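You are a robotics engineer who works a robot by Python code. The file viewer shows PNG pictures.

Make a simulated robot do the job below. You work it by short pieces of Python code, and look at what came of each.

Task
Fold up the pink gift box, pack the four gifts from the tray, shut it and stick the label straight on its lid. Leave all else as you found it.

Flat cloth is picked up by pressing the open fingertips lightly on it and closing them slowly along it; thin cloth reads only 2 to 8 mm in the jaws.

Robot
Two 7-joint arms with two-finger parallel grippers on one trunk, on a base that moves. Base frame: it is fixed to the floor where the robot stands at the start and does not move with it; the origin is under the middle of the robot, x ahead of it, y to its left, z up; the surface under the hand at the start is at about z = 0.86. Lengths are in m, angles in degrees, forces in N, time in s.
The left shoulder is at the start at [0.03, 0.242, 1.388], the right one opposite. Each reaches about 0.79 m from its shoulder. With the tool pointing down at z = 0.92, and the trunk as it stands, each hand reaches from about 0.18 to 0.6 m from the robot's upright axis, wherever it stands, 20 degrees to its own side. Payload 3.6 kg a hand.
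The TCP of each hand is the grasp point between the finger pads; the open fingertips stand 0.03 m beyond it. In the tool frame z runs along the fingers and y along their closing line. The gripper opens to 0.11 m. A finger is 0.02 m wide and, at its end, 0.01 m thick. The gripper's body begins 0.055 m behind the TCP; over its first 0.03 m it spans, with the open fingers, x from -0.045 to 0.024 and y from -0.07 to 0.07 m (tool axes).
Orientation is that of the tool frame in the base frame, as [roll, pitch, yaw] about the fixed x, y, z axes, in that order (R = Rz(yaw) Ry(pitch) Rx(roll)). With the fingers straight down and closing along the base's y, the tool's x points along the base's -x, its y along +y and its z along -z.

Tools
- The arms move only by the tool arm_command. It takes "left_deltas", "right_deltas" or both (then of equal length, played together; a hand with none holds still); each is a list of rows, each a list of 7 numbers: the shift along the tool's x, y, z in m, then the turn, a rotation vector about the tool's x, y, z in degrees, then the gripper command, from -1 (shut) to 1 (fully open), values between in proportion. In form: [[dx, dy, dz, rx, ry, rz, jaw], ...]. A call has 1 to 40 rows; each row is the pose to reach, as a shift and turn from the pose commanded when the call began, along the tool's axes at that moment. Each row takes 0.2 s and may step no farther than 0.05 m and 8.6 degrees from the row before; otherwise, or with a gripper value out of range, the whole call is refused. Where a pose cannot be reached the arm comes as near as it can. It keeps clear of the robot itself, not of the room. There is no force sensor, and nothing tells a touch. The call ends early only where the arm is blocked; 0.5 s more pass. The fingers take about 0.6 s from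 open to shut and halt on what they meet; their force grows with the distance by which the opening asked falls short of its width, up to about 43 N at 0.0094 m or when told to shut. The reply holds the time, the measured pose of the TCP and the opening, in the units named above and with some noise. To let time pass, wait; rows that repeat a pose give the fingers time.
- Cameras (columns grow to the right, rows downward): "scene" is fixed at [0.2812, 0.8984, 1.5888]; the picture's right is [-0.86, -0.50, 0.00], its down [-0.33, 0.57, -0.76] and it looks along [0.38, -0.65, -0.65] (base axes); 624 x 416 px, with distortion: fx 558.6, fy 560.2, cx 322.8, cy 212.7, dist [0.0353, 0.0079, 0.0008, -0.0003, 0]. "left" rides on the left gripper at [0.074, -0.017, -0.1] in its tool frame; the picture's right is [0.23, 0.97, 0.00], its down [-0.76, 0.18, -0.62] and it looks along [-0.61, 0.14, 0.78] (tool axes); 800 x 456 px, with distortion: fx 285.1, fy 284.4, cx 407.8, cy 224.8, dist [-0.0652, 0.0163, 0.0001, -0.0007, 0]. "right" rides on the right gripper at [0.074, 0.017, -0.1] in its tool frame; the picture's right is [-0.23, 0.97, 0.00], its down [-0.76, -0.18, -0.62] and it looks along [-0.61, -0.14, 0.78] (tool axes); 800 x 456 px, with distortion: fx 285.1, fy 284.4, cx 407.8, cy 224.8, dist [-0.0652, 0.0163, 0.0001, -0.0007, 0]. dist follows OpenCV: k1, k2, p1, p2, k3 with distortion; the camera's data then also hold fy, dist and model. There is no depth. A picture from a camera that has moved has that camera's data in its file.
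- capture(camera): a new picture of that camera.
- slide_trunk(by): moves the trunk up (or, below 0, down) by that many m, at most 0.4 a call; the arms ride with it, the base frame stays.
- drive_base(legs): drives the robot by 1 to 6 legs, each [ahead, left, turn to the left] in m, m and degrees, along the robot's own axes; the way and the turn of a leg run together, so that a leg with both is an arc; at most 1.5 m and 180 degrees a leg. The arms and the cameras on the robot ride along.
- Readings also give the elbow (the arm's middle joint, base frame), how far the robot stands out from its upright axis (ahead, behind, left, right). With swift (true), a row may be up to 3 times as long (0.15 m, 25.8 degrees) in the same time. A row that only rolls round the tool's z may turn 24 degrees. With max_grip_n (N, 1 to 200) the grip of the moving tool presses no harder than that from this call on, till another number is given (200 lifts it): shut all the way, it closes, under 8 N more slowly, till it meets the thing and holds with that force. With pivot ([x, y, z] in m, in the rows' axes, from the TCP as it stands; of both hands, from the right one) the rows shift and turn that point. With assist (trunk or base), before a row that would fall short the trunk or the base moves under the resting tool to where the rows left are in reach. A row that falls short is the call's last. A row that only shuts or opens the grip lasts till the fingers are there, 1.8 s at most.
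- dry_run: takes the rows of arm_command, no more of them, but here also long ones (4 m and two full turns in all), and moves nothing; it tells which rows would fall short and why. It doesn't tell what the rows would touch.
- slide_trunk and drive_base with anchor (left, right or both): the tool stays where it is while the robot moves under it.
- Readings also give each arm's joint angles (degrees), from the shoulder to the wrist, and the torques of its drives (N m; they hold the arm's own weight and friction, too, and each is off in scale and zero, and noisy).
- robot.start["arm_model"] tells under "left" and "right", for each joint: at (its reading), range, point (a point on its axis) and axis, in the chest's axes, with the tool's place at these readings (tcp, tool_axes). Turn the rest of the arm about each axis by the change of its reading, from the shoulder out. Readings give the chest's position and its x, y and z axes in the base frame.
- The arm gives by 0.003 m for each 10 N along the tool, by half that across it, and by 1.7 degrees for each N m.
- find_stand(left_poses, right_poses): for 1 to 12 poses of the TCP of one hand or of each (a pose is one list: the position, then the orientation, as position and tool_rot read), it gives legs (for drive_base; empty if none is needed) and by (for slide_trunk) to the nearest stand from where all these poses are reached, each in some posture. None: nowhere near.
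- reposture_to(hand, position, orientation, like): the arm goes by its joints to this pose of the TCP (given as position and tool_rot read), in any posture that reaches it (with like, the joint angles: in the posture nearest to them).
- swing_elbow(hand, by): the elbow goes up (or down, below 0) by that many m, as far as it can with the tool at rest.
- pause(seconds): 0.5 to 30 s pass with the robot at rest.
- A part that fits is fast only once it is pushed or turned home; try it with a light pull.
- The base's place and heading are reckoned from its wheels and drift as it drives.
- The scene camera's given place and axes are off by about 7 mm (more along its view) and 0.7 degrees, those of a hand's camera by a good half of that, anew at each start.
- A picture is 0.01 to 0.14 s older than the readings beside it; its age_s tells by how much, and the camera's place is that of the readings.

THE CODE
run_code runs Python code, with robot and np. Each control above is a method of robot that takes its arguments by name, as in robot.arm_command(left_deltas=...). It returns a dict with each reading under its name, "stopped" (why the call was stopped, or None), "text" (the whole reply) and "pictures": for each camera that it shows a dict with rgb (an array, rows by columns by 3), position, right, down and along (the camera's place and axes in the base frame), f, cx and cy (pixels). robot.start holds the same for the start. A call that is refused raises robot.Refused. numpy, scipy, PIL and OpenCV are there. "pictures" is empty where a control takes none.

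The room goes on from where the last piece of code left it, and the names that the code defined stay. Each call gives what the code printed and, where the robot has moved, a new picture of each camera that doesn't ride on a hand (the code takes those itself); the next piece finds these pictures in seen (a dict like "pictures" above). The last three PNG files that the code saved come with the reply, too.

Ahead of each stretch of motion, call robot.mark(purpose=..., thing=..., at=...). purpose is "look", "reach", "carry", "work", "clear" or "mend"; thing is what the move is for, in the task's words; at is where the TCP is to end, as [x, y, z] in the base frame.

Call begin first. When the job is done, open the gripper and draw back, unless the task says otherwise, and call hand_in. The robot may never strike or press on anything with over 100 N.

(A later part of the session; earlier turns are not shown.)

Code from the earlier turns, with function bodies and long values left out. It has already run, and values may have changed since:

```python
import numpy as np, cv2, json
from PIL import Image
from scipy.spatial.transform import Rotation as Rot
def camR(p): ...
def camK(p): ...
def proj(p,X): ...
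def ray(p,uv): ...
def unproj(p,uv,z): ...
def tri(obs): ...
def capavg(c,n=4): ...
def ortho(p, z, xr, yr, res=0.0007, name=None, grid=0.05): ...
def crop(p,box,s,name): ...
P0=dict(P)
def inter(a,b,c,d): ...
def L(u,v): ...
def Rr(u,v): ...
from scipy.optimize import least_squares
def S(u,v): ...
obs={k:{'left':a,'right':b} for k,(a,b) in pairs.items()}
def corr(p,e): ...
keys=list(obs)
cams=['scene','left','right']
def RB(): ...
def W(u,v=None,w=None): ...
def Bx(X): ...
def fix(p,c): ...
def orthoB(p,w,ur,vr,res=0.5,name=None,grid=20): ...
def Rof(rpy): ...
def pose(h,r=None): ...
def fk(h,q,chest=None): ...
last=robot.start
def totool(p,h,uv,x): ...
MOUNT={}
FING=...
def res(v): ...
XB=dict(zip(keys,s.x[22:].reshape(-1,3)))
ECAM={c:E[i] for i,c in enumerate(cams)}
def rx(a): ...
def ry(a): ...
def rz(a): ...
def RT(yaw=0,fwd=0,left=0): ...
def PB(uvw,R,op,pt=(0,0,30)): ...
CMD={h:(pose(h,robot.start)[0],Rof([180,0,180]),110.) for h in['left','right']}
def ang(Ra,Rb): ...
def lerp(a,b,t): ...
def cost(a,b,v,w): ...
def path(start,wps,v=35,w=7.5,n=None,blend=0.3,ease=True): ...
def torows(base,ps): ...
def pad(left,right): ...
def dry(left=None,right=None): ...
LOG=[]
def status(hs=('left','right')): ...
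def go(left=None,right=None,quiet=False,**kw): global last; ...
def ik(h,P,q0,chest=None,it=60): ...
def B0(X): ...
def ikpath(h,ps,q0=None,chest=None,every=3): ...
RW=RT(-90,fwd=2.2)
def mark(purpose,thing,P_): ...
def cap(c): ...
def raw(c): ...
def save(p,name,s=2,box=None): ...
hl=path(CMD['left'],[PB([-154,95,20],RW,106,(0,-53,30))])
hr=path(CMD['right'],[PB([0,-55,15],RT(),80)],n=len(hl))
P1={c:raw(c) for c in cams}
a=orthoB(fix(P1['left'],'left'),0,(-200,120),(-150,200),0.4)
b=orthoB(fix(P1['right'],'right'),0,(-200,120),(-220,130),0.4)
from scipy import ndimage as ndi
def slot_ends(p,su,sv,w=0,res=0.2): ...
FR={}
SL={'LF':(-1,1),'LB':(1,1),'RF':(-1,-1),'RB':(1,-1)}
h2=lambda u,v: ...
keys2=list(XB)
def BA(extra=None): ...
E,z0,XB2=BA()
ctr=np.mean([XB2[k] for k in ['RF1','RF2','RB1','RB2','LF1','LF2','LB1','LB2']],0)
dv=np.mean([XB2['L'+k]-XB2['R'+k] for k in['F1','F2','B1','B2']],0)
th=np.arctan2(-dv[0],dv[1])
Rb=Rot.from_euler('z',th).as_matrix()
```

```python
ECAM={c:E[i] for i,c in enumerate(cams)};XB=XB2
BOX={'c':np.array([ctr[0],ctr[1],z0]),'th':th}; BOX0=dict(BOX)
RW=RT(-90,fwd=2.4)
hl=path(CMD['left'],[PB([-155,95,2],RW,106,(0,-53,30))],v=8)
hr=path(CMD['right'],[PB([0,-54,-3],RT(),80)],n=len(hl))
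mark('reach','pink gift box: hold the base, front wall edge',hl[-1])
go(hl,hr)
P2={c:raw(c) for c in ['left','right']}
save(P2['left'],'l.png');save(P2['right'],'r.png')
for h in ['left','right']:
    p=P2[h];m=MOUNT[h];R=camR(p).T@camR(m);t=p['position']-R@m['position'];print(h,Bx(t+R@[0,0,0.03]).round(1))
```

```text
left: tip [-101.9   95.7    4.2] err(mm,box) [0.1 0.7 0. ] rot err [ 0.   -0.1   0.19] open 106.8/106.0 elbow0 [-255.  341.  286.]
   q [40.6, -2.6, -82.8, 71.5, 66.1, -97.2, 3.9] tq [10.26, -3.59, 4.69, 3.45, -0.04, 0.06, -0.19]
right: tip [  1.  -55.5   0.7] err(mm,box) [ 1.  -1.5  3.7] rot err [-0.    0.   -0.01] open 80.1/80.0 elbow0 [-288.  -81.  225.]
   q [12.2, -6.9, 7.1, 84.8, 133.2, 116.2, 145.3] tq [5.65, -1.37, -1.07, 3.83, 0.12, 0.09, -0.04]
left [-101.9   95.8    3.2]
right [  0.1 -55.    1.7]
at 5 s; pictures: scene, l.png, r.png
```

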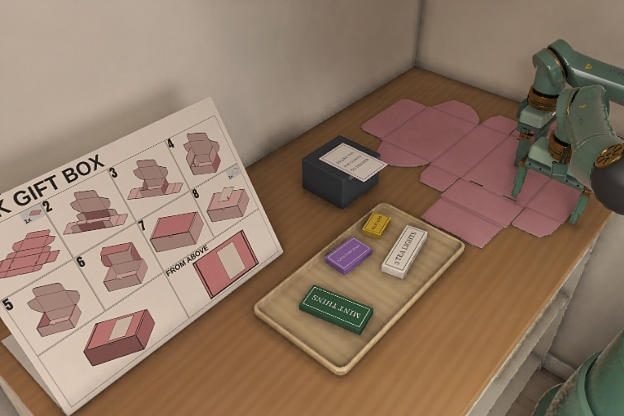

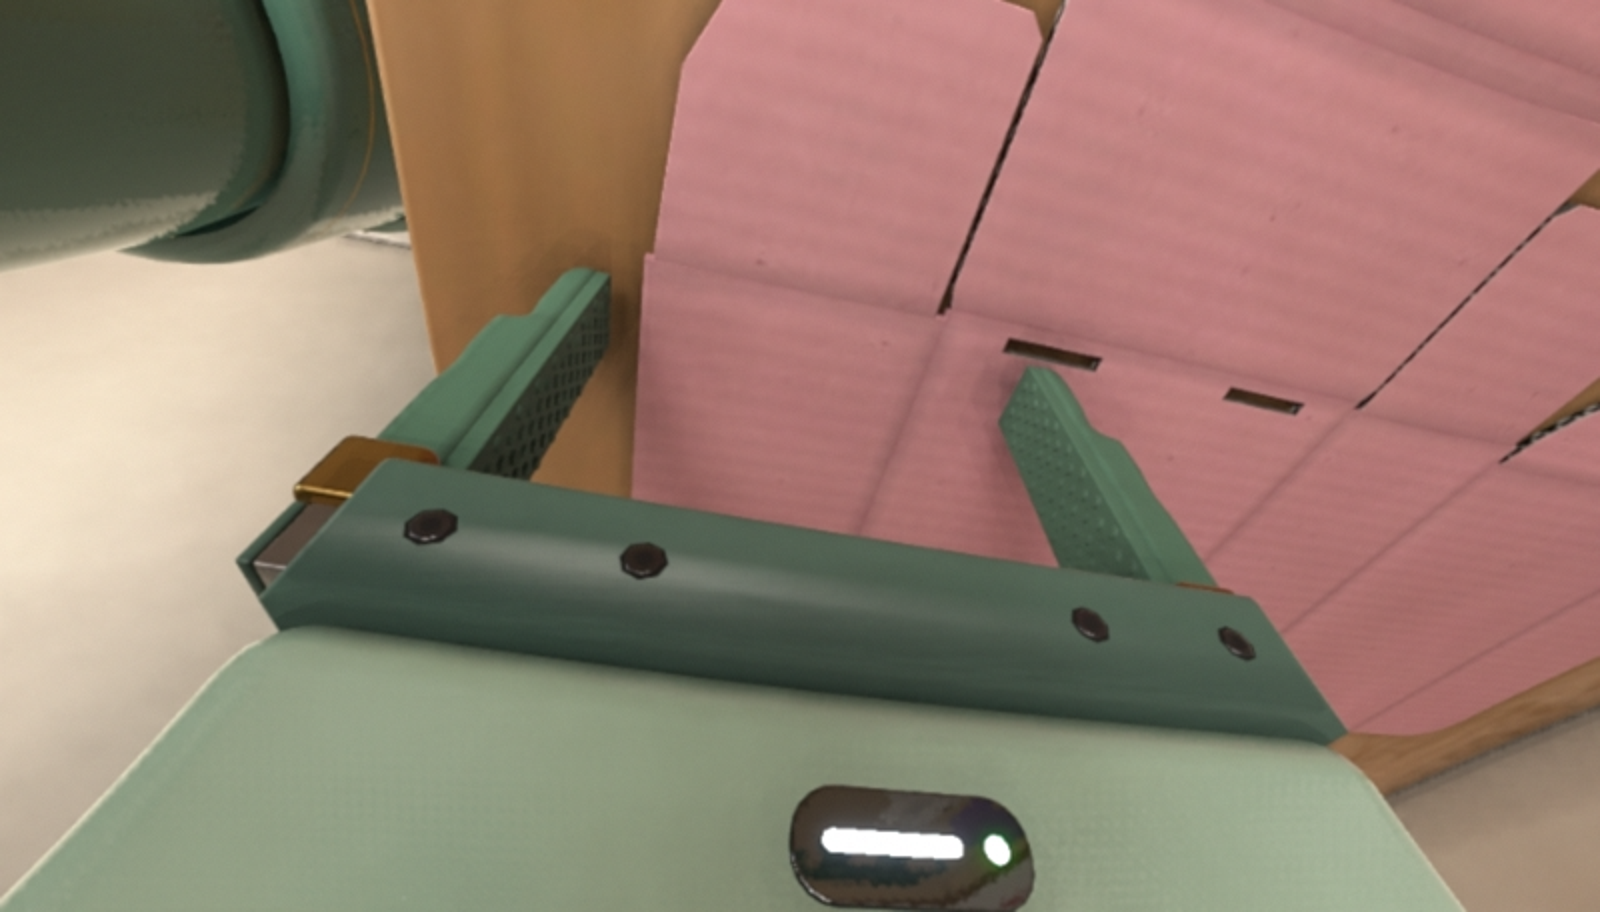

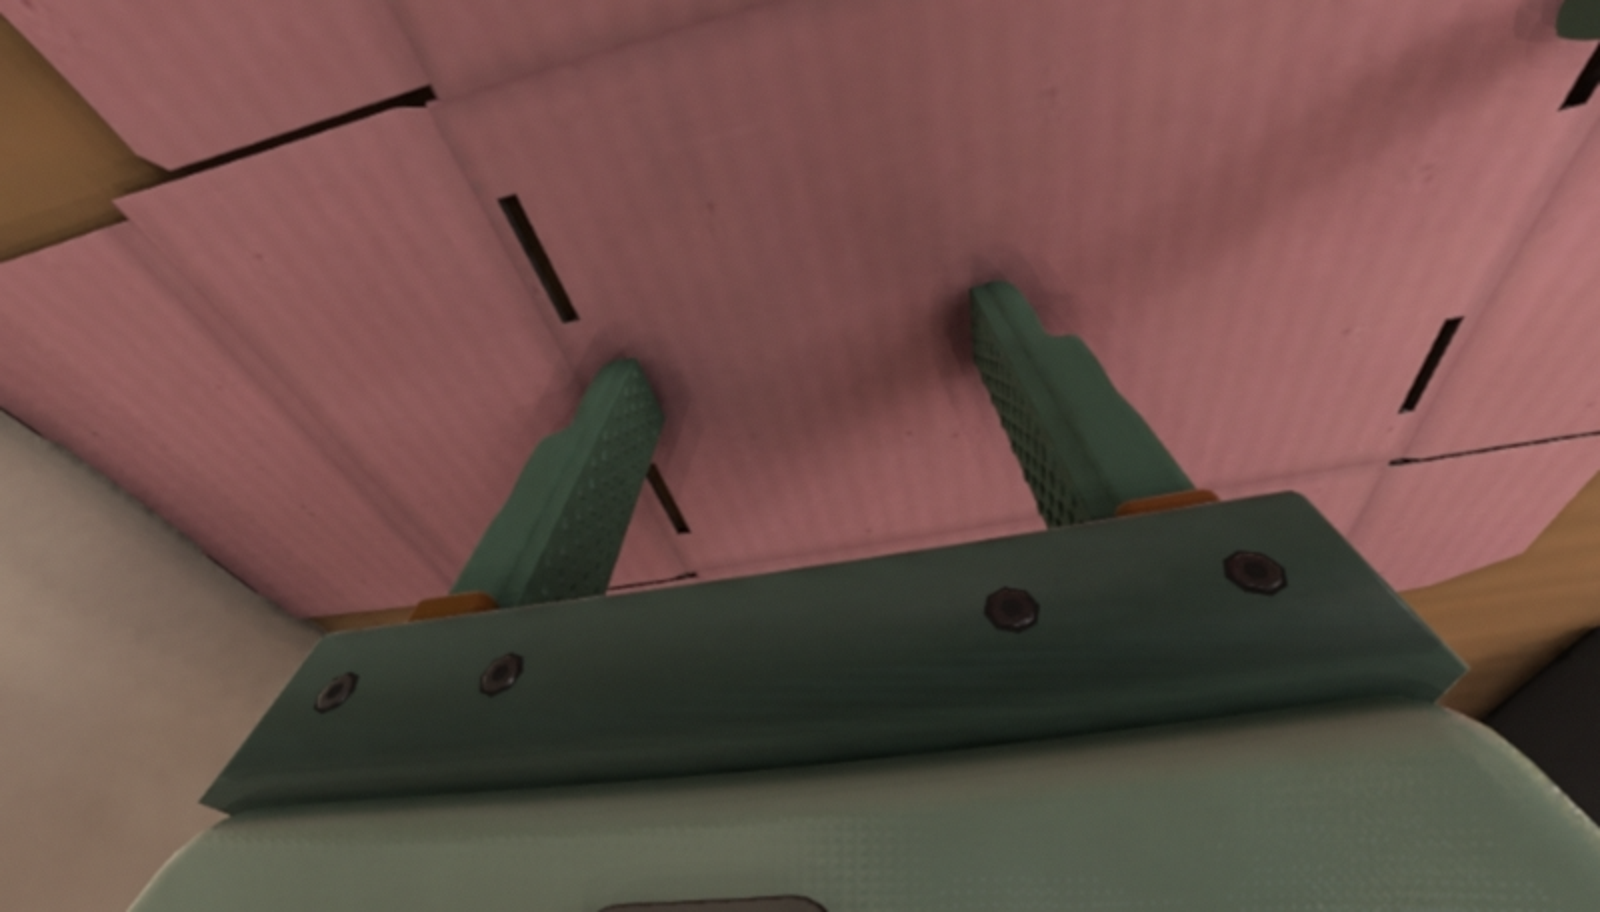

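```python
BOX['c'][2]=0.8633;BOX0=dict(BOX)
a=CMD['left'];tgt=PB([-154,95,-2.5],RW,106,(0,-53,30))
mark('reach','pink gift box: front wall edge',tgt)
go(path(a,[tgt],n=3))
P3={'left':raw('left')}
def relmove(pa,pb,ur,vr,res=0.4):
    "true camera shift between two pictures of the flat blank (mm, box frame), from pa's pose"
    A=orthoB(pa,0,ur,vr,res,grid=0)[...,0].astype(np.float32)
    B=orthoB(dict(pa,rgb=pb['rgb']),0,ur,vr,res,grid=0)[...,0].astype(np.float32)
    hp=lambda x:cv2.GaussianBlur(x,(0,0),1.5)-cv2.GaussianBlur(x,(0,0),10)
    M=np.eye(2,3,dtype=np.float32)
    cc,M=cv2.findTransformECC(hp(A),hp(B),M,cv2.MOTION_AFFINE,(3,200,1e-7),None,5)
    sc=np.sqrt(np.linalg.det(M[:,:2]));c=Bx(pa['position'])
    return cc,sc,c[2]*(1/sc-1)
print(relmove(fix(P2['left'],'left'),P3['left'],(-150,90),(112,150)),relmove(fix(P2['left'],'left'),P3['left'],(-100,90),(110,150)))
for P_ in (P2,P3):
    print([slot_ends(fix(P2['left'],'left')|{'rgb':P_['left']['rgb']},*SL[k],w=0,res=0.05)[1] for k in('LF','LB')],Bx(fix(P2['left'],'left')['position']))
save(P3['left'],'l.png',5,(240,80,560,260))
```

```text
left: tip [-1.009e+02  9.680e+01  1.000e-01] err(mm,box) [0.1 1.8 0.4] rot err [ 0.1  -0.1   0.19] open 106.8/106.0 elbow0 [-253.  342.  286.]
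   q [40.5, -2.9, -82.9, 70.4, 65.6, -96.3, 3.3] tq [9.73, -4.39, 4.88, 2.97, -0.08, 0.08, -0.2]
(0.9908942415015597, np.float32(1.0253319), np.float64(-3.311795168428018)) (0.6757524485144876, np.float32(0.98400015), np.float64(2.1796271594961287))
[(np.float64(-53.1), np.float64(-24.1), np.float64(107.6)), (np.float64(21.3), np.float64(50.1), np.float64(107.8))] [-125.95873013  165.68604443  134.0481809 ]
[(np.float64(-51.9), np.float64(-21.9), np.float64(104.9)), (np.float64(24.7), np.float64(54.1), np.float64(106.3))] [-125.95873013  165.68604443  134.0481809 ]
at 6 s; pictures: scene, l.png
```

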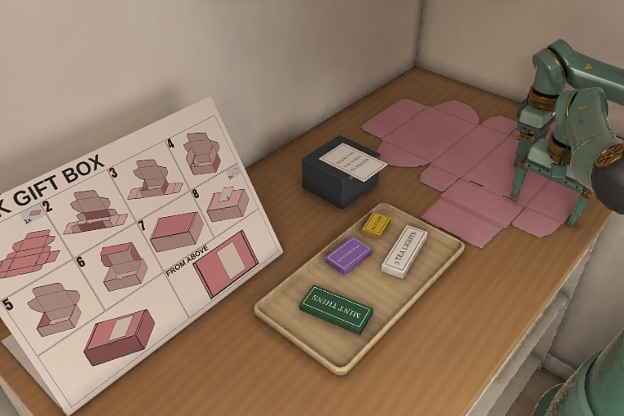

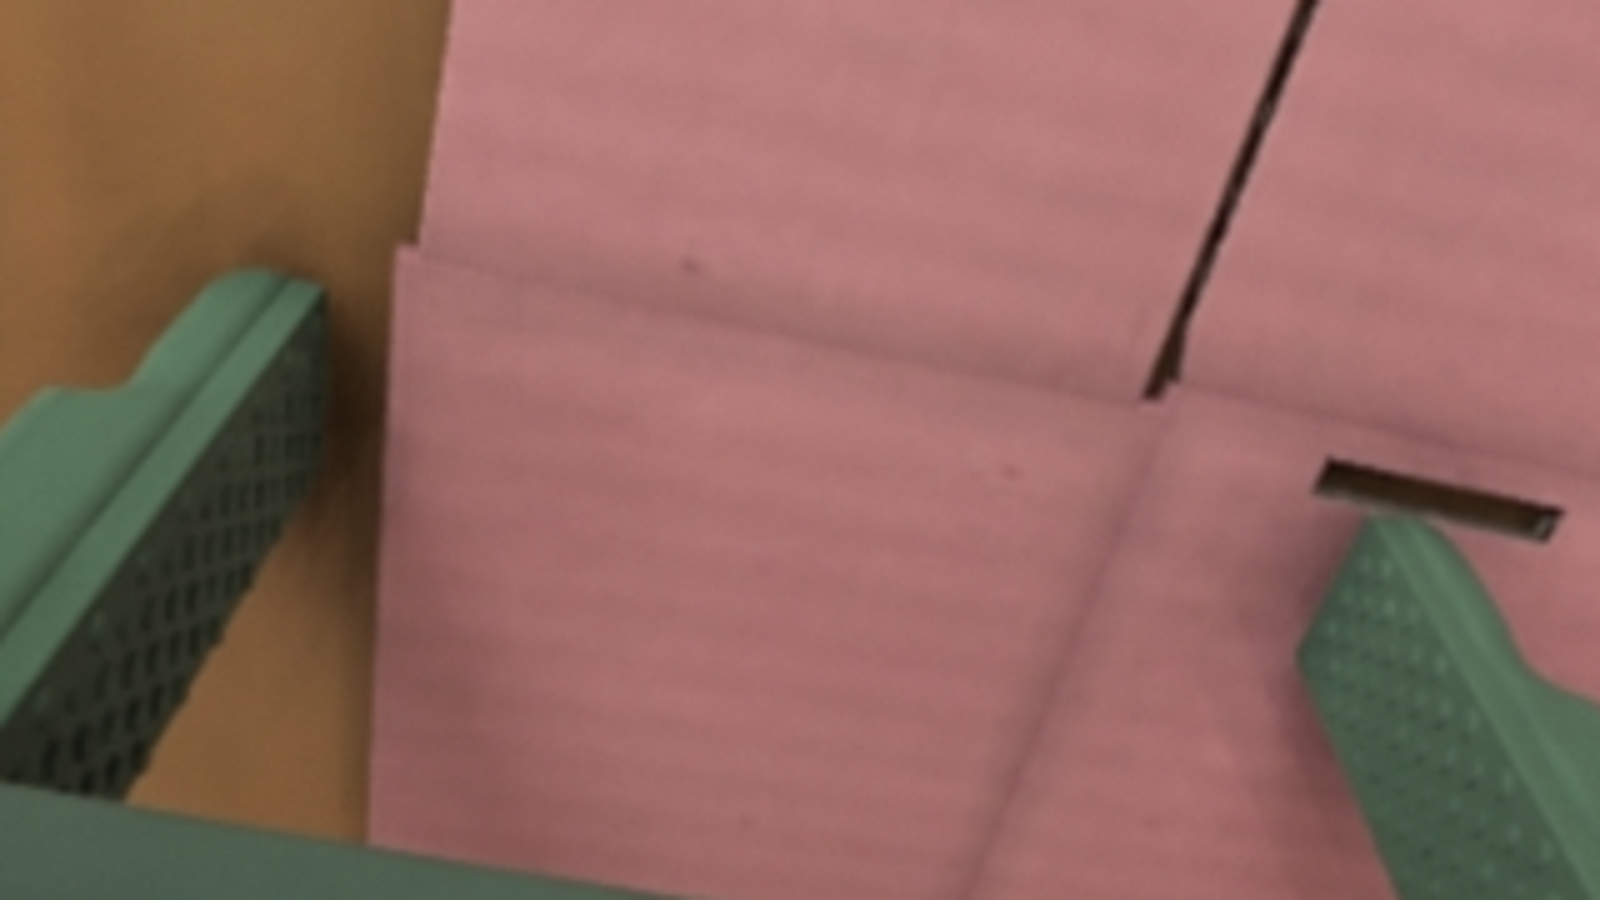

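```python
a=CMD['left']
mark('work','pink gift box: catch the front wall edge',a)
go([(a[0],a[1],86.)]*2,max_grip_n=3)
P4={'left':raw('left')}
print([slot_ends(fix(P2['left'],'left')|{'rgb':P4['left']['rgb']},*SL[k],w=0,res=0.05)[1] for k in('LB',)],last['time_s'])
save(P4['left'],'l.png',5,(240,80,560,260))
```

```text
left: tip [-101.5   95.5    0.4] err(mm,box) [-0.5  0.5  0.7] rot err [ 0.   -0.1   0.09] open 86.0/86.0 elbow0 [-253.  342.  286.]
   q [40.5, -2.8, -82.9, 70.7, 65.7, -96.5, 3.4] tq [10.53, -3.41, 4.84, 3.42, -0.11, -0.03, -0.1]
[(np.float64(29.2), np.float64(58.6), np.float64(106.8))] 7.6
at 8 s; pictures: scene, l.png
```

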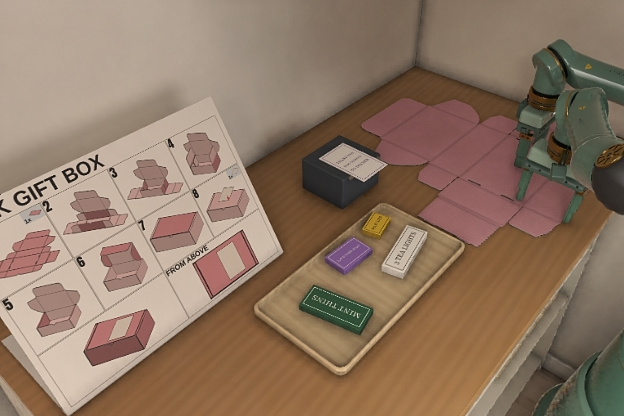

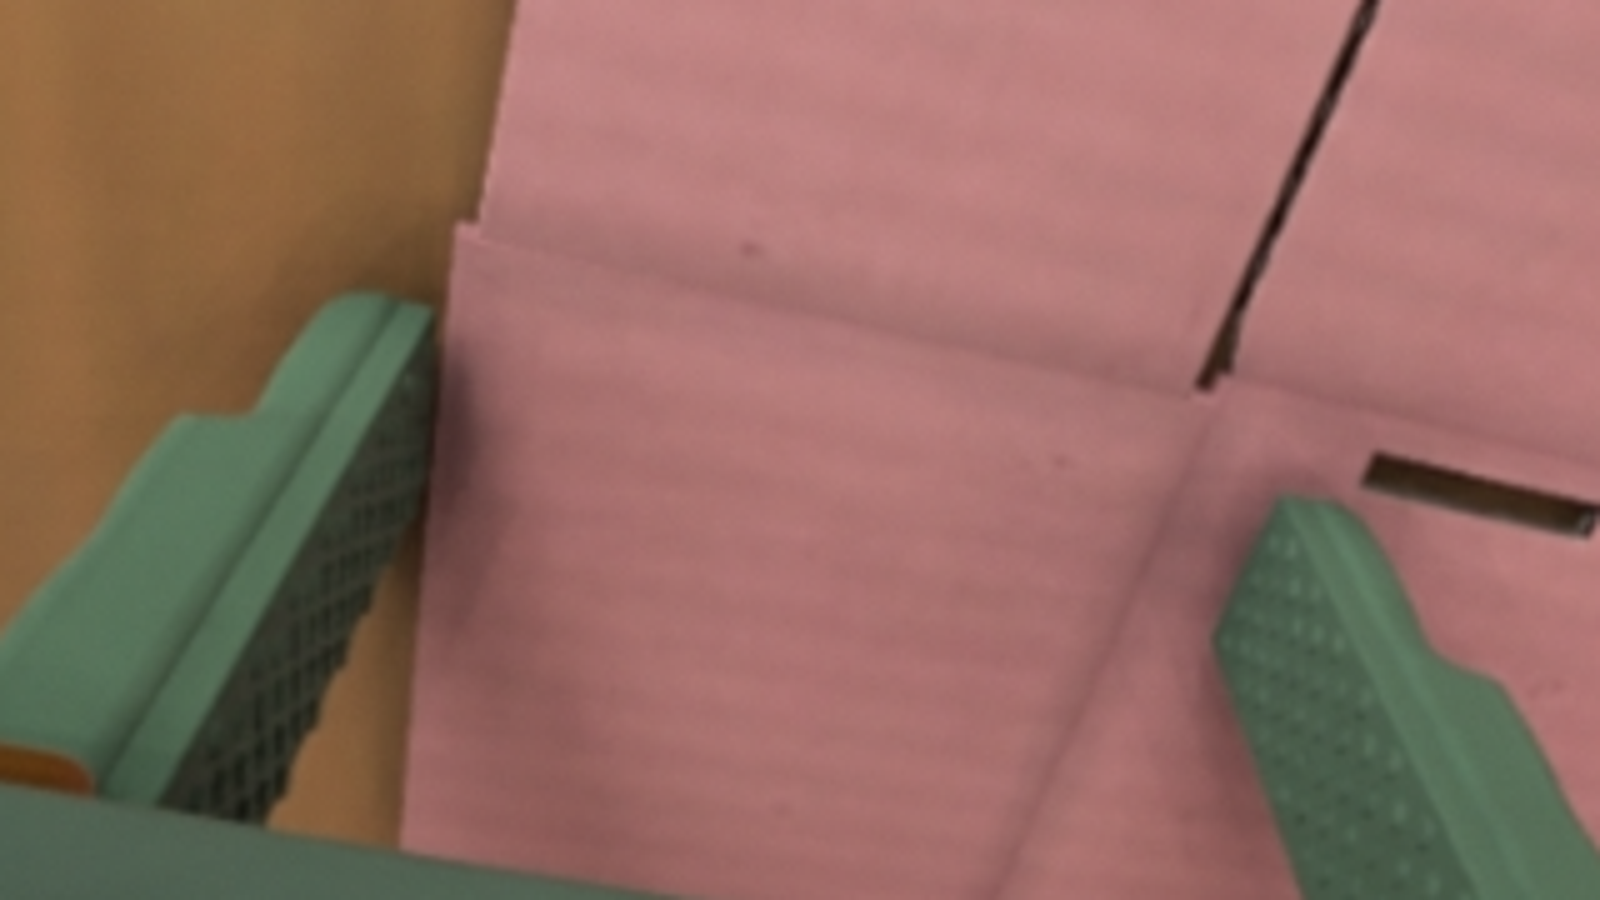

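```python
status(['right'])
P4['right']=raw('right')
SM={'LF':[(-52.2,106.6),(-23.2,106.6)],'LB':[(23.2,106.6),(52.2,106.6)],'RF':[(-52.2,-106.6),(-23.2,-106.6)],'RB':[(23.2,-106.6),(52.2,-106.6)]}
def fitbox(items,apply=True):
    A=[];B=[]
    for p,sl in items:
        for k in sl.split():
            uv,info=slot_ends(p,*SL[k],res=0.1);print(k,np.array(info))
            A+=list(unproj(p,uv,BOX['c'][2])[:,:2]);B+=SM[k]
    A=np.array(A);B=np.array(B)/1000;a=A-A.mean(0);b=B-B.mean(0)
    t=np.arctan2((b[:,0]*a[:,1]-b[:,1]*a[:,0]).sum(),(a*b).sum());R=rz(np.degrees(t))[:2,:2];c=A.mean(0)-R@B.mean(0)
    print('centre(B0)',B0(np.r_[c,BOX['c'][2]]).round(1),'turn',round(np.degrees(t-BOX0['th']),2),'resid',np.abs((B@R.T+c-A)*1000).max().round(1))
    if apply: BOX['c']=np.r_[c,BOX['c'][2]];BOX['th']=t
fitbox([(fix(P2['right'],'right'),'RF LB')],False)
fitbox([(fix(P4['right'],'right'),'RF LB')],False)
fitbox([(fix(P4['left'],'left'),'LF LB')],False)
Image.fromarray(np.vstack([P2['right']['rgb'],P4['right']['rgb']])).resize((1400,1596)).save('r.png')
```

```text
right: tip [  1.2 -55.    0.1] err(mm,box) [ 1.2 -1.   3.6] rot err [-0.    0.   -0.01] open 80.1/80.0 elbow0 [-288.  -81.  225.]
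   q [12.2, -6.9, 7.1, 84.9, 133.1, 116.2, 145.3] tq [5.6, -0.97, -0.86, 3.9, 0.01, 0.02, -0.1]
RF [ -51.8  -22.1 -107.6]
LB [ 24.8  53.9 107.1]
centre(B0) [ 1.2 -0.2  0. ] turn -0.09 resid 0.8
RF [ -50.6  -20.8 -106.4]
LB [ 29.4  58.6 107.1]
centre(B0) [4.1 0.4 0. ] turn -0.97 resid 1.0
LF [-46.3 -17.1 107.5]
LB [ 29.6  58.7 106.3]
centre(B0) [4.7 0.3 0. ] turn -0.82 resid 0.3
at 8 s; pictures: r.png
```

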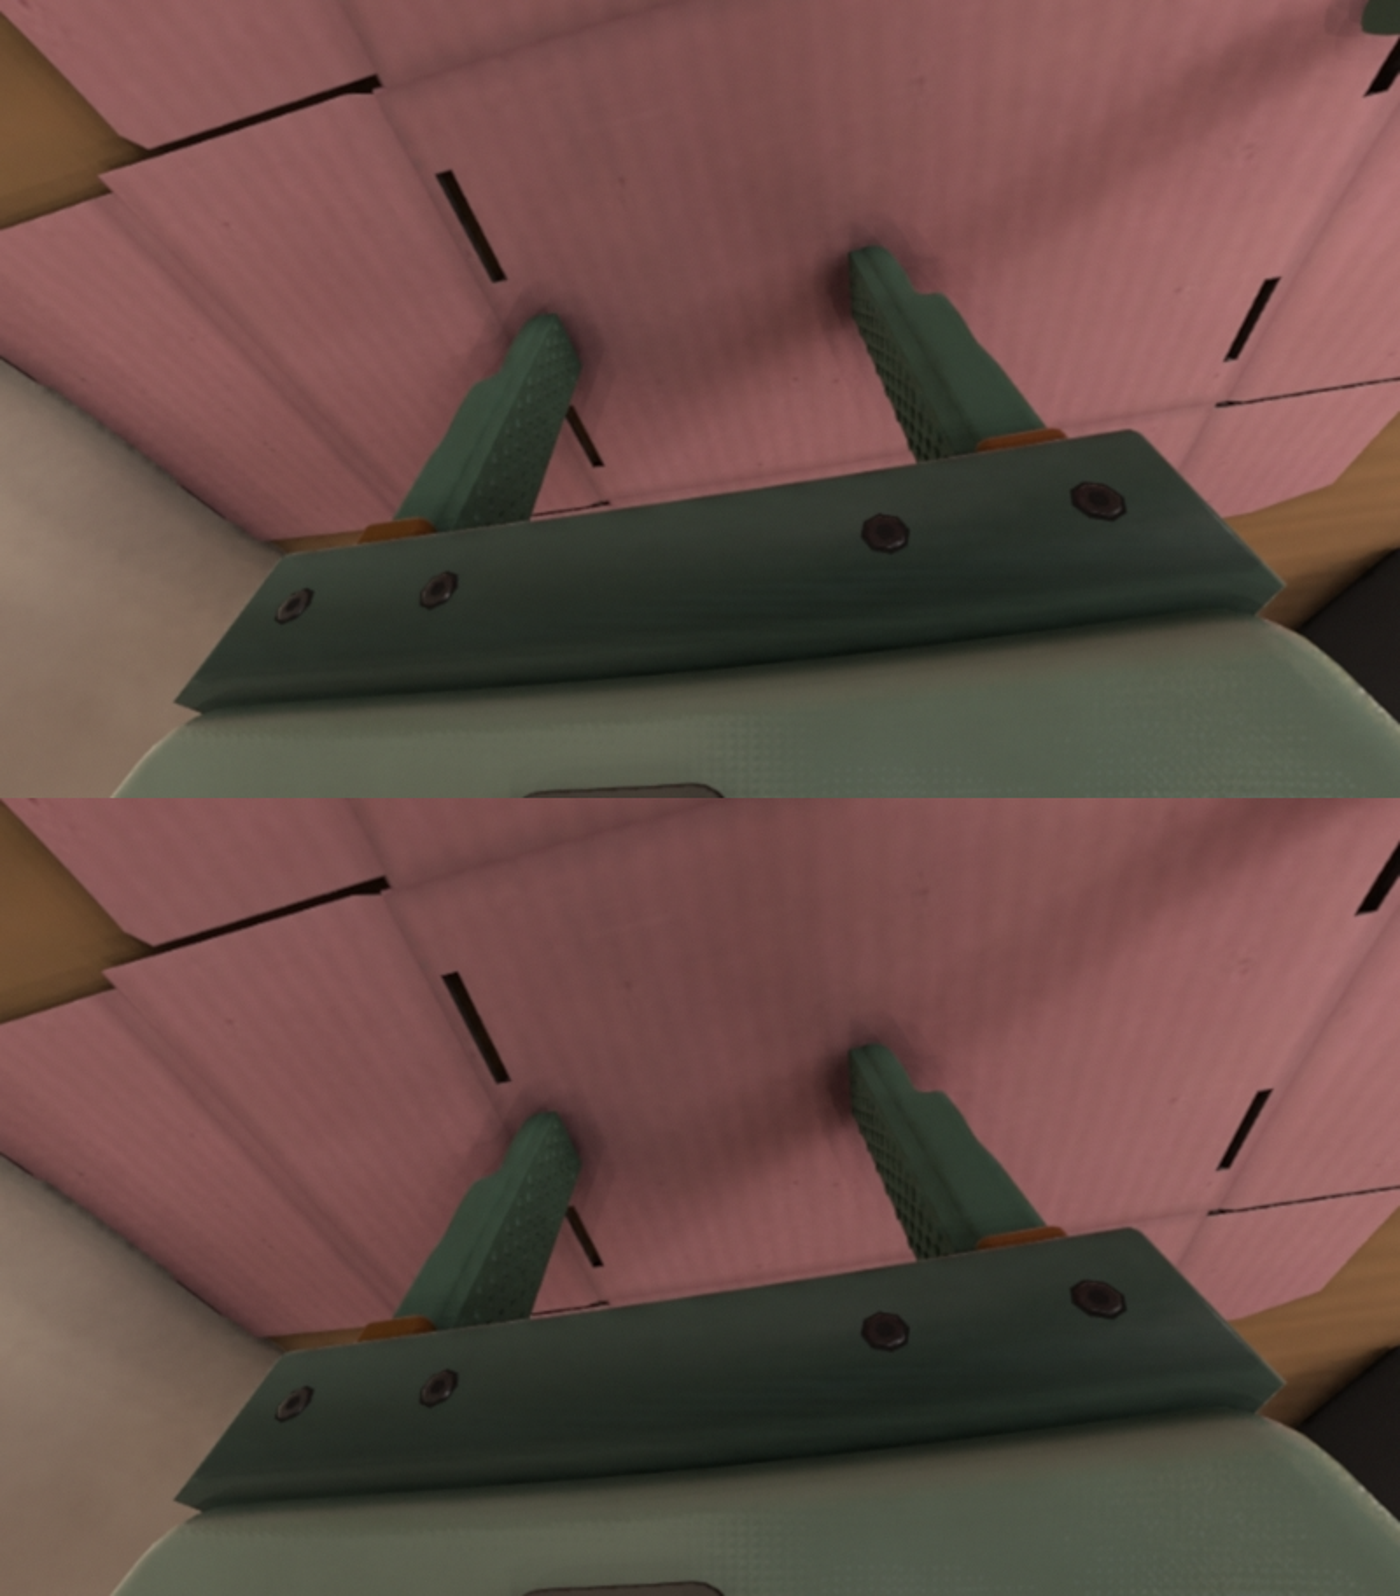

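```python
a=CMD['right'];b=(a[0]+[0,0,-0.0035],a[1],a[2])
mark('work','pink gift box: hold the base down',b)
go(None,path(a,[b],n=2))
a=CMD['left']
mark('work','pink gift box: catch the front wall edge',a)
go([(a[0],a[1],78.)],max_grip_n=2)
P5={c:raw(c) for c in['left','right']}
fitbox([(fix(P5['right'],'right'),'RF LB')],False)
fitbox([(fix(P5['left'],'left'),'LF LB')],False)
save(P5['left'],'l.png',5,(240,80,560,260))
```

```text
right: tip [  1.2 -55.    0.1] err(mm,box) [ 1.2 -1.   7.1] rot err [-0.    0.   -0.01] open 80.1/80.0 elbow0 [-288.  -79.  227.]
   q [12.4, -7.0, 7.2, 84.5, 133.2, 116.0, 145.4] tq [5.17, -1.45, -0.29, 1.97, 0.08, -0.36, 0.02]
left: tip [-102.9   94.8    1.6] err(mm,box) [-2.  -0.2  1.9] rot err [-0.   -0.1  -0.01] open 76.9/78.0 elbow0 [-251.  340.  285.]
   q [40.5, -2.9, -82.9, 70.5, 65.8, -96.4, 3.1] tq [11.83, -4.31, 5.69, 2.92, -0.51, 0.08, -0.15]
RF [ -50.   -20.5 -104.6]
LB [ 31.   58.9 106.1]
centre(B0) [4.8 0.8 0. ] turn -1.34 resid 0.8
LF [-44.6 -17.1 109. ]
LB [ 30.3  58.9 107. ]
centre(B0) [4.4 1.5 0. ] turn -1.34 resid 0.7
at 9 s; pictures: scene, l.png
```

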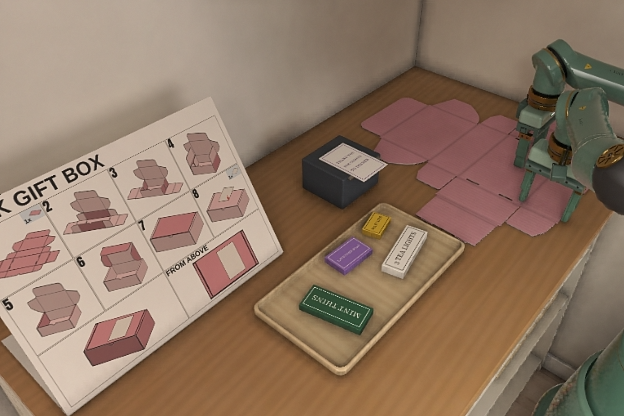

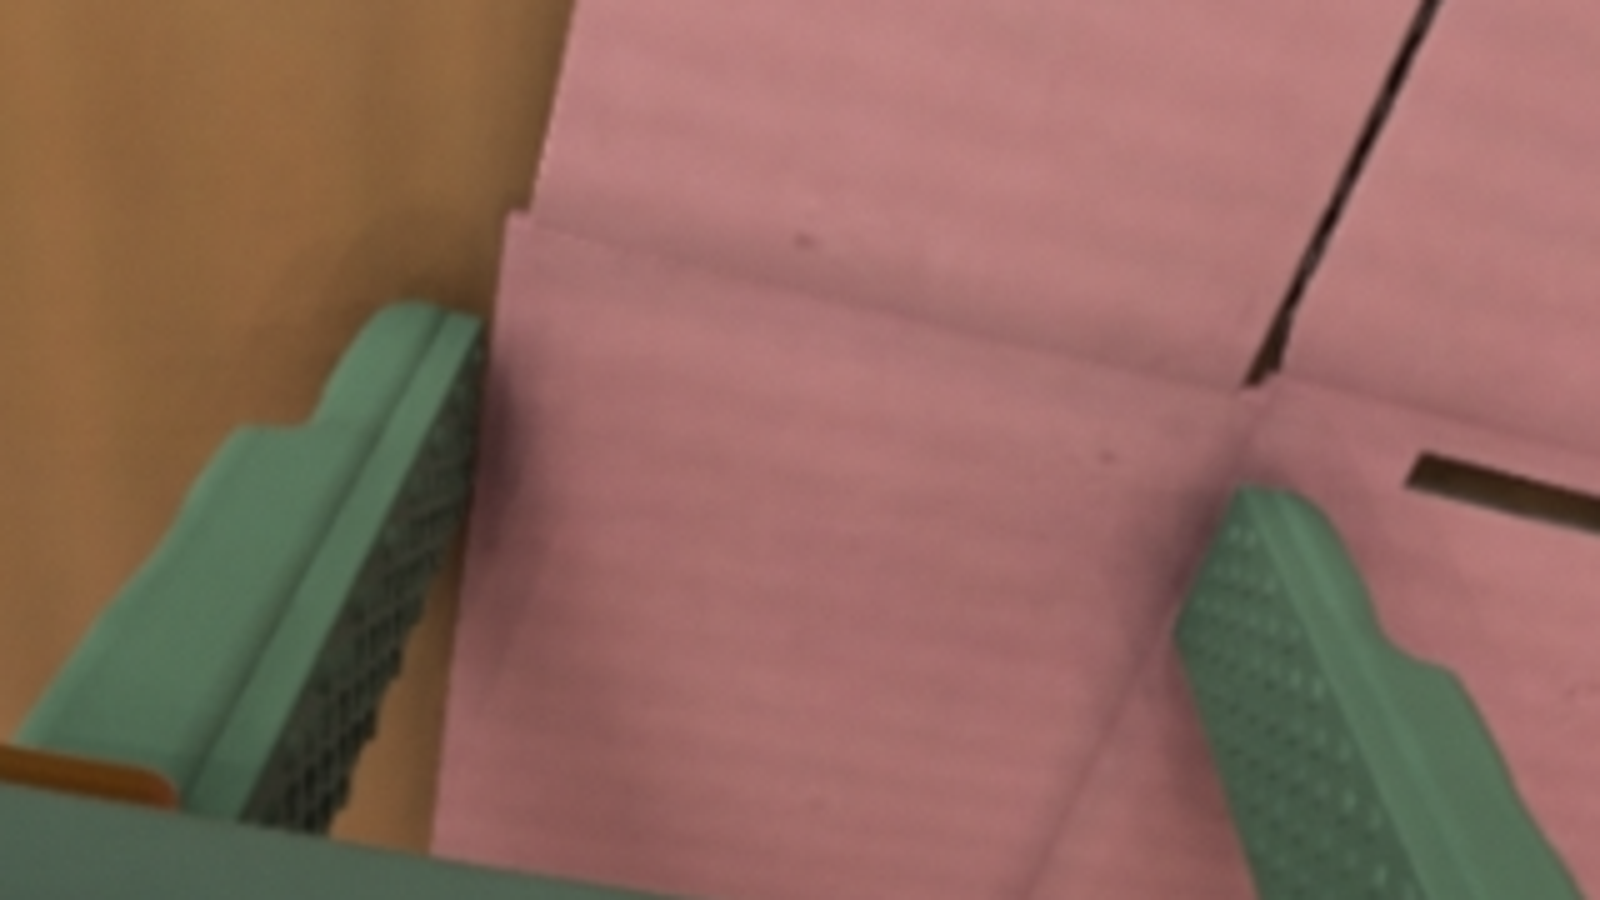

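```python
fitbox([(fix(P5['right'],'right'),'RF LB'),(fix(P5['left'],'left'),'LF LB')])
a=CMD['left'];RW=a[1]
tip=Bx(a[0]+RW@[0,-0.0385,0.03]);print(tip)
def arcF(t,R,v,w0=-1.5): t=np.radians(t);return [-72-R*np.cos(t),v,w0+R*np.sin(t)]
Rc=-72-tip[0]
rows=[PB(arcF(t,Rc-0.01*t,tip[1],tip[2]+min(1,t/10)),RW,78,(0,-38.5,30)) for t in(3,8,15,23,31,39,46,50)]
mark('work','pink gift box: raise the front wall',rows[-1])
go(rows,max_grip_n=200)
P6={c:raw(c) for c in['left','right']}
save(P6['left'],'l.png');save(raw('scene'),'s.png',5,(400,60,624,260))
```

```text
RF [ -50.   -20.5 -104.6]
LB [ 31.   58.9 106.1]
LF [-44.6 -17.1 109. ]
LB [ 30.3  58.9 107. ]
centre(B0) [4.7 1.1 0. ] turn -1.27 resid 1.2
[-146.22689179   90.67929016   -1.89280302]
left: tip [-81.1  92.5  60.6] err(mm,box) [-0.3  1.1  3.4] rot err [-0.2  -0.2  -0.01] open 78.6/78.0 elbow0 [-233.  343.  306.]
   q [45.6, -2.9, -78.8, 75.1, 73.8, -106.1, 6.8] tq [11.54, -3.14, 4.65, 3.43, -0.01, -0.04, -0.14]
at 11 s; pictures: scene, l.png, s.png
```

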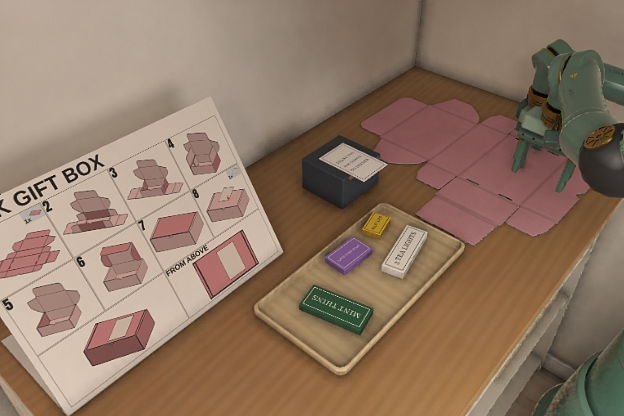

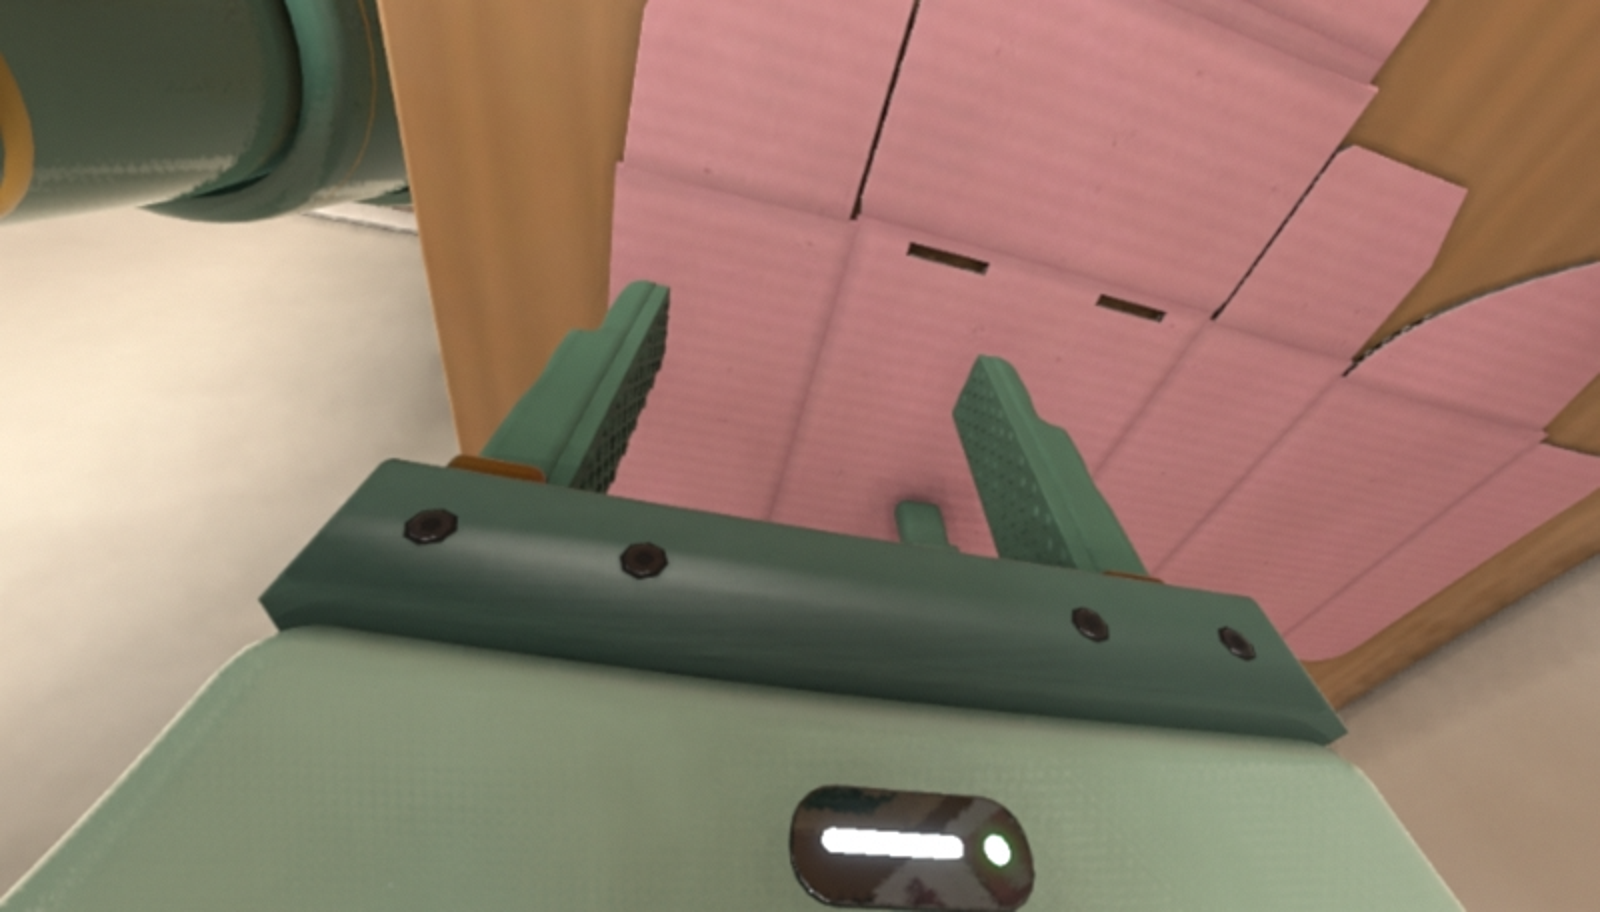

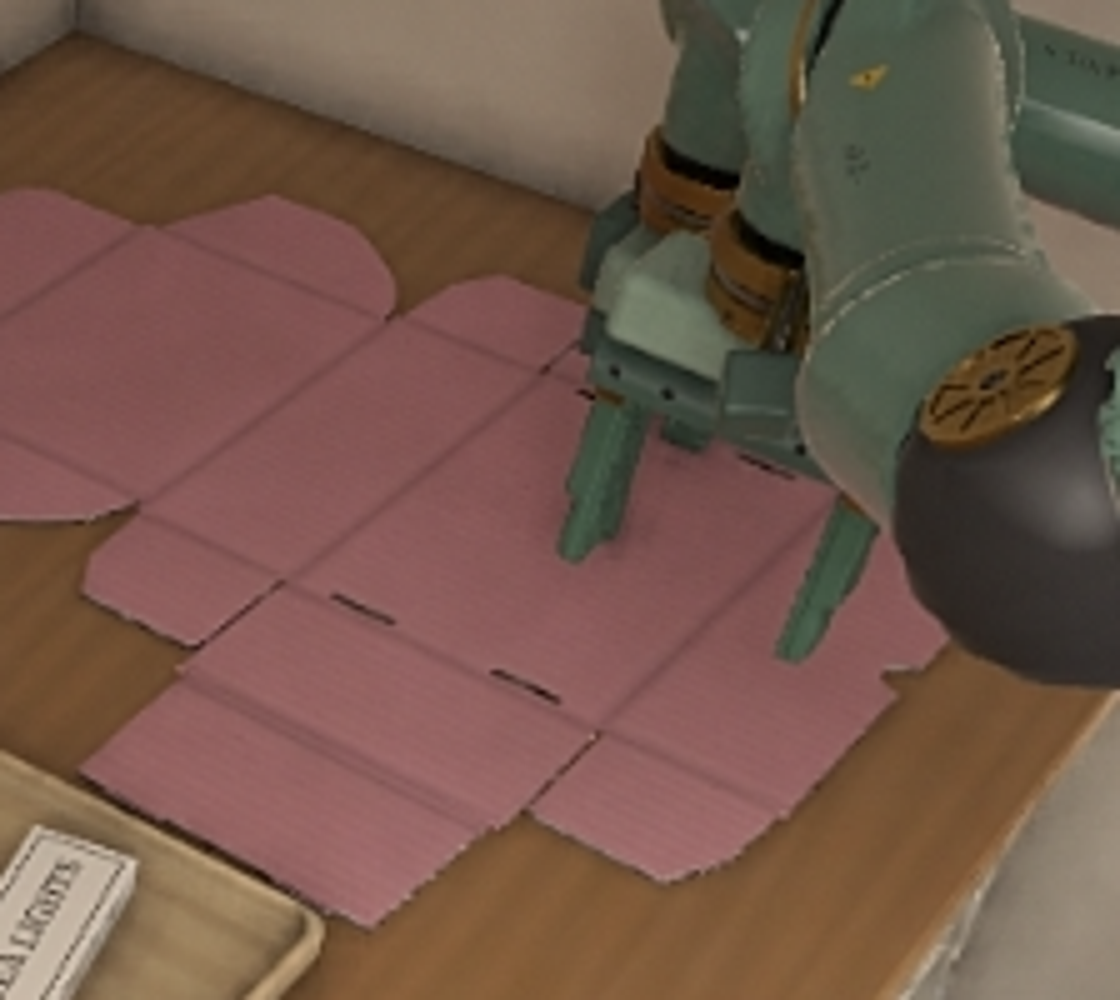

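```python
import re
for t in LOG:
    print([l for l in t.split('\n') if l.split(':')[0] in('time_s','chest position','chest axes','left_position','right_position','robot x, y, heading','right_joint torques','left_joint torques','trunk travel left (down, up)')])
print(LOG[-1]);print(LOG[-2])
print(CMD['left'][0],CMD['right'][0])
fitbox([(fix(P6['right'],'right'),'RF LB')],False)
fitbox([(fix(P6['left'],'left'),'LF LB')],False)
a=orthoB(fix(P6['left'],'left'),0,(-200,120),(0,200),0.3,'a.png')
save(P6['right'],'r.png')
```

```text
['time_s: 4.1', 'left_position: [0.3336, -0.0707, 0.9115]', 'left_joint torques: [9.56, -3.32, 5.48, 3.58, 0.02, -0.04, -0.16]', 'right_position: [0.4043, -0.2379, 0.9045]', 'right_joint torques: [9.15, -0.8, -0.81, 5.63, 0.08, 0.01, -0.1]', 'trunk travel left (down, up): [-0.502, 0.261]', 'robot x, y, heading: [-0.0019, 0.0006, 0.1]', 'chest position: [0.0113, 0.0002, 1.3878]', 'chest axes: [[0.9996, 0.0, -0.0276], [0.0, 1.0, 0.0001], [0.0276, -0.0001, 0.9996]]']
['time_s: 5.2', 'left_position: [0.3296, -0.0697, 0.897]', 'left_joint torques: [10.26, -3.59, 4.69, 3.45, -0.04, 0.06, -0.19]', 'right_position: [0.4043, -0.2374, 0.8935]', 'right_joint torques: [5.65, -1.37, -1.07, 3.83, 0.12, 0.09, -0.04]', 'trunk travel left (down, up): [-0.502, 0.261]', 'robot x, y, heading: [-0.0019, 0.0006, 0.1]', 'chest position: [0.0086, 0.0012, 1.3894]', 'chest axes: [[0.9996, -0.0001, -0.0269], [0.0001, 1.0, -0.0001], [0.0269, 0.0001, 0.9996]]']
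['time_s: 6.1', 'left_position: [0.3308, -0.0688, 0.8934]', 'left_joint torques: [9.73, -4.39, 4.88, 2.97, -0.08, 0.08, -0.2]', 'right_position: [0.4043, -0.2374, 0.8934]', 'right_joint torques: [6.1, -1.24, -1.0, 3.58, 0.31, 0.09, -0.06]', 'trunk travel left (down, up): [-0.502, 0.261]', 'robot x, y, heading: [-0.0019, 0.0006, 0.1]', 'chest position: [0.0088, 0.0012, 1.3893]', 'chest axes: [[0.9996, 0.0, -0.027], [0.0, 1.0, -0.0001], [0.027, 0.0001, 0.9996]]']
['time_s: 7.6', 'left_position: [0.33, -0.0699, 0.8937]', 'left_joint torques: [10.53, -3.41, 4.84, 3.42, -0.11, -0.03, -0.1]', 'right_position: [0.4045, -0.237, 0.8934]', 'right_joint torques: [5.6, -0.97, -0.86, 3.9, 0.01, 0.02, -0.1]', 'trunk travel left (down, up): [-0.502, 0.261]', 'robot x, y, heading: [-0.0019, 0.0006, 0.1]', 'chest position: [0.0089, 0.0012, 1.3893]', 'chest axes: [[0.9996, 0.0, -0.0271], [0.0, 1.0, -0.0001], [0.0271, 0.0001, 0.9996]]']
['time_s: 8.3', 'left_position: [0.3286, -0.0703, 0.8954]', 'left_joint torques: [9.81, -4.54, 5.1, 3.36, -0.03, 0.02, -0.19]', 'right_position: [0.4045, -0.237, 0.8934]', 'right_joint torques: [5.17, -1.45, -0.29, 1.97, 0.08, -0.36, 0.02]', 'trunk travel left (down, up): [-0.502, 0.261]', 'robot x, y, heading: [-0.0019, 0.0006, 0.1]', 'chest position: [0.008, -0.0003, 1.3892]', 'chest axes: [[0.9997, -0.0001, -0.0261], [0.0001, 1.0, -0.0003], [0.0261, 0.0003, 0.9997]]']
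['time_s: 9.2', 'left_position: [0.3284, -0.0704, 0.8949]', 'left_joint torques: [11.83, -4.31, 5.69, 2.92, -0.51, 0.08, -0.15]', 'right_position: [0.4045, -0.2372, 0.8931]', 'right_joint torques: [4.28, -1.1, -0.26, 1.82, 0.0, -0.03, 0.01]', 'trunk travel left (down, up): [-0.502, 0.261]', 'robot x, y, heading: [-0.0019, 0.0006, 0.1]', 'chest position: [0.0082, -0.0002, 1.3892]', 'chest axes: [[0.9997, 0.0001, -0.0263], [-0.0001, 1.0, -0.0004], [0.0263, 0.0004, 0.9997]]']
['time_s: 11.2', 'left_position: [0.3566, -0.0749, 0.9539]', 'left_joint torques: [11.54, -3.14, 4.65, 3.43, -0.01, -0.04, -0.14]', 'right_position: [0.4046, -0.2371, 0.8931]', 'right_joint torques: [4.57, -0.94, -0.18, 1.74, 0.16, -0.27, -0.06]', 'trunk travel left (down, up): [-0.502, 0.261]', 'robot x, y, heading: [-0.0019, 0.0006, 0.1]', 'chest position: [0.0085, 0.001, 1.3894]', 'chest axes: [[0.9996, 0.0, -0.0266], [0.0, 1.0, -0.0003], [0.0266, 0.0003, 0.9996]]']
time_s: 11.2
left_position: [0.3566, -0.0749, 0.9539]
left_tool_rot: [177.4, 0.2, 79.4]
left_opening: 0.0786
left_joint angles: [45.6, -2.9, -78.8, 75.1, 73.8, -106.1, 6.8]
left_joint torques: [11.54, -3.14, 4.65, 3.43, -0.01, -0.04, -0.14]
left_elbow: [0.2472, 0.1969, 1.1693]
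right_position: [0.4046, -0.2371, 0.8931]
right_tool_rot: [-180.0, 0.1, 169.4]
right_opening: 0.08
right_joint angles: [12.4, -7.0, 7.3, 84.5, 133.1, 116.0, 145.5]
right_joint torques: [4.57, -0.94, -0.18, 1.74, 0.16, -0.27, -0.06]
right_elbow: [0.1157, -0.2087, 1.0901]
left joints allow a turn about the tool's z of: [180.0, -160.0]
trunk travel left (down, up): [-0.502, 0.261]
robot x, y, heading: [-0.0019, 0.0006, 0.1]
stands out: [0.463, 0.283, 0.298, 0.301]
chest position: [0.0085, 0.001, 1.3894]
chest axes: [[0.9996, 0.0, -0.0266], [0.0, 1.0, -0.0003], [0.0266, 0.0003, 0.9996]]
time_s: 9.2
left_position: [0.3284, -0.0704, 0.8949]
left_tool_rot: [177.5, 0.0, 79.4]
left_opening: 0.0769
left_joint angles: [40.5, -2.9, -82.9, 70.5, 65.8, -96.4, 3.1]
left_joint torques: [11.83, -4.31, 5.69, 2.92, -0.51, 0.08, -0.15]
left_elbow: [0.2297, 0.1978, 1.1486]
right_position: [0.4045, -0.2372, 0.8931]
right_tool_rot: [-180.0, 0.1, 169.4]
right_opening: 0.08
right_joint angles: [12.5, -7.0, 7.3, 84.5, 133.2, 115.9, 145.4]
right_joint torques: [4.28, -1.1, -0.26, 1.82, 0.0, -0.03, 0.01]
right_elbow: [0.1157, -0.2087, 1.0901]
left joints allow a turn about the tool's z of: [180.0, -120.0]
trunk travel left (down, up): [-0.502, 0.261]
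robot x, y, heading: [-0.0019, 0.0006, 0.1]
stands out: [0.463, 0.283, 0.298, 0.301]
chest position: [0.0082, -0.0002, 1.3892]
chest axes: [[0.9997, 0.0001, -0.0263], [-0.0001, 1.0, -0.0004], [0.0263, 0.0004, 0.9997]]
[ 0.35662839 -0.0760267   0.95047117] [ 0.40354884 -0.23577379  0.88629537]
RF [ -52.3  -22.9 -106.6]
LB [ 24.1  53.  105.9]
centre(B0) [5.1 0.7 0. ] turn -1.51 resid 0.3
LF [-50.9 -21.7 108.1]
LB [ 24.2  53.3 107.8]
centre(B0) [5.6 2.4 0. ] turn -1.45 resid 0.3
at 11 s; pictures: a.png, r.png
```

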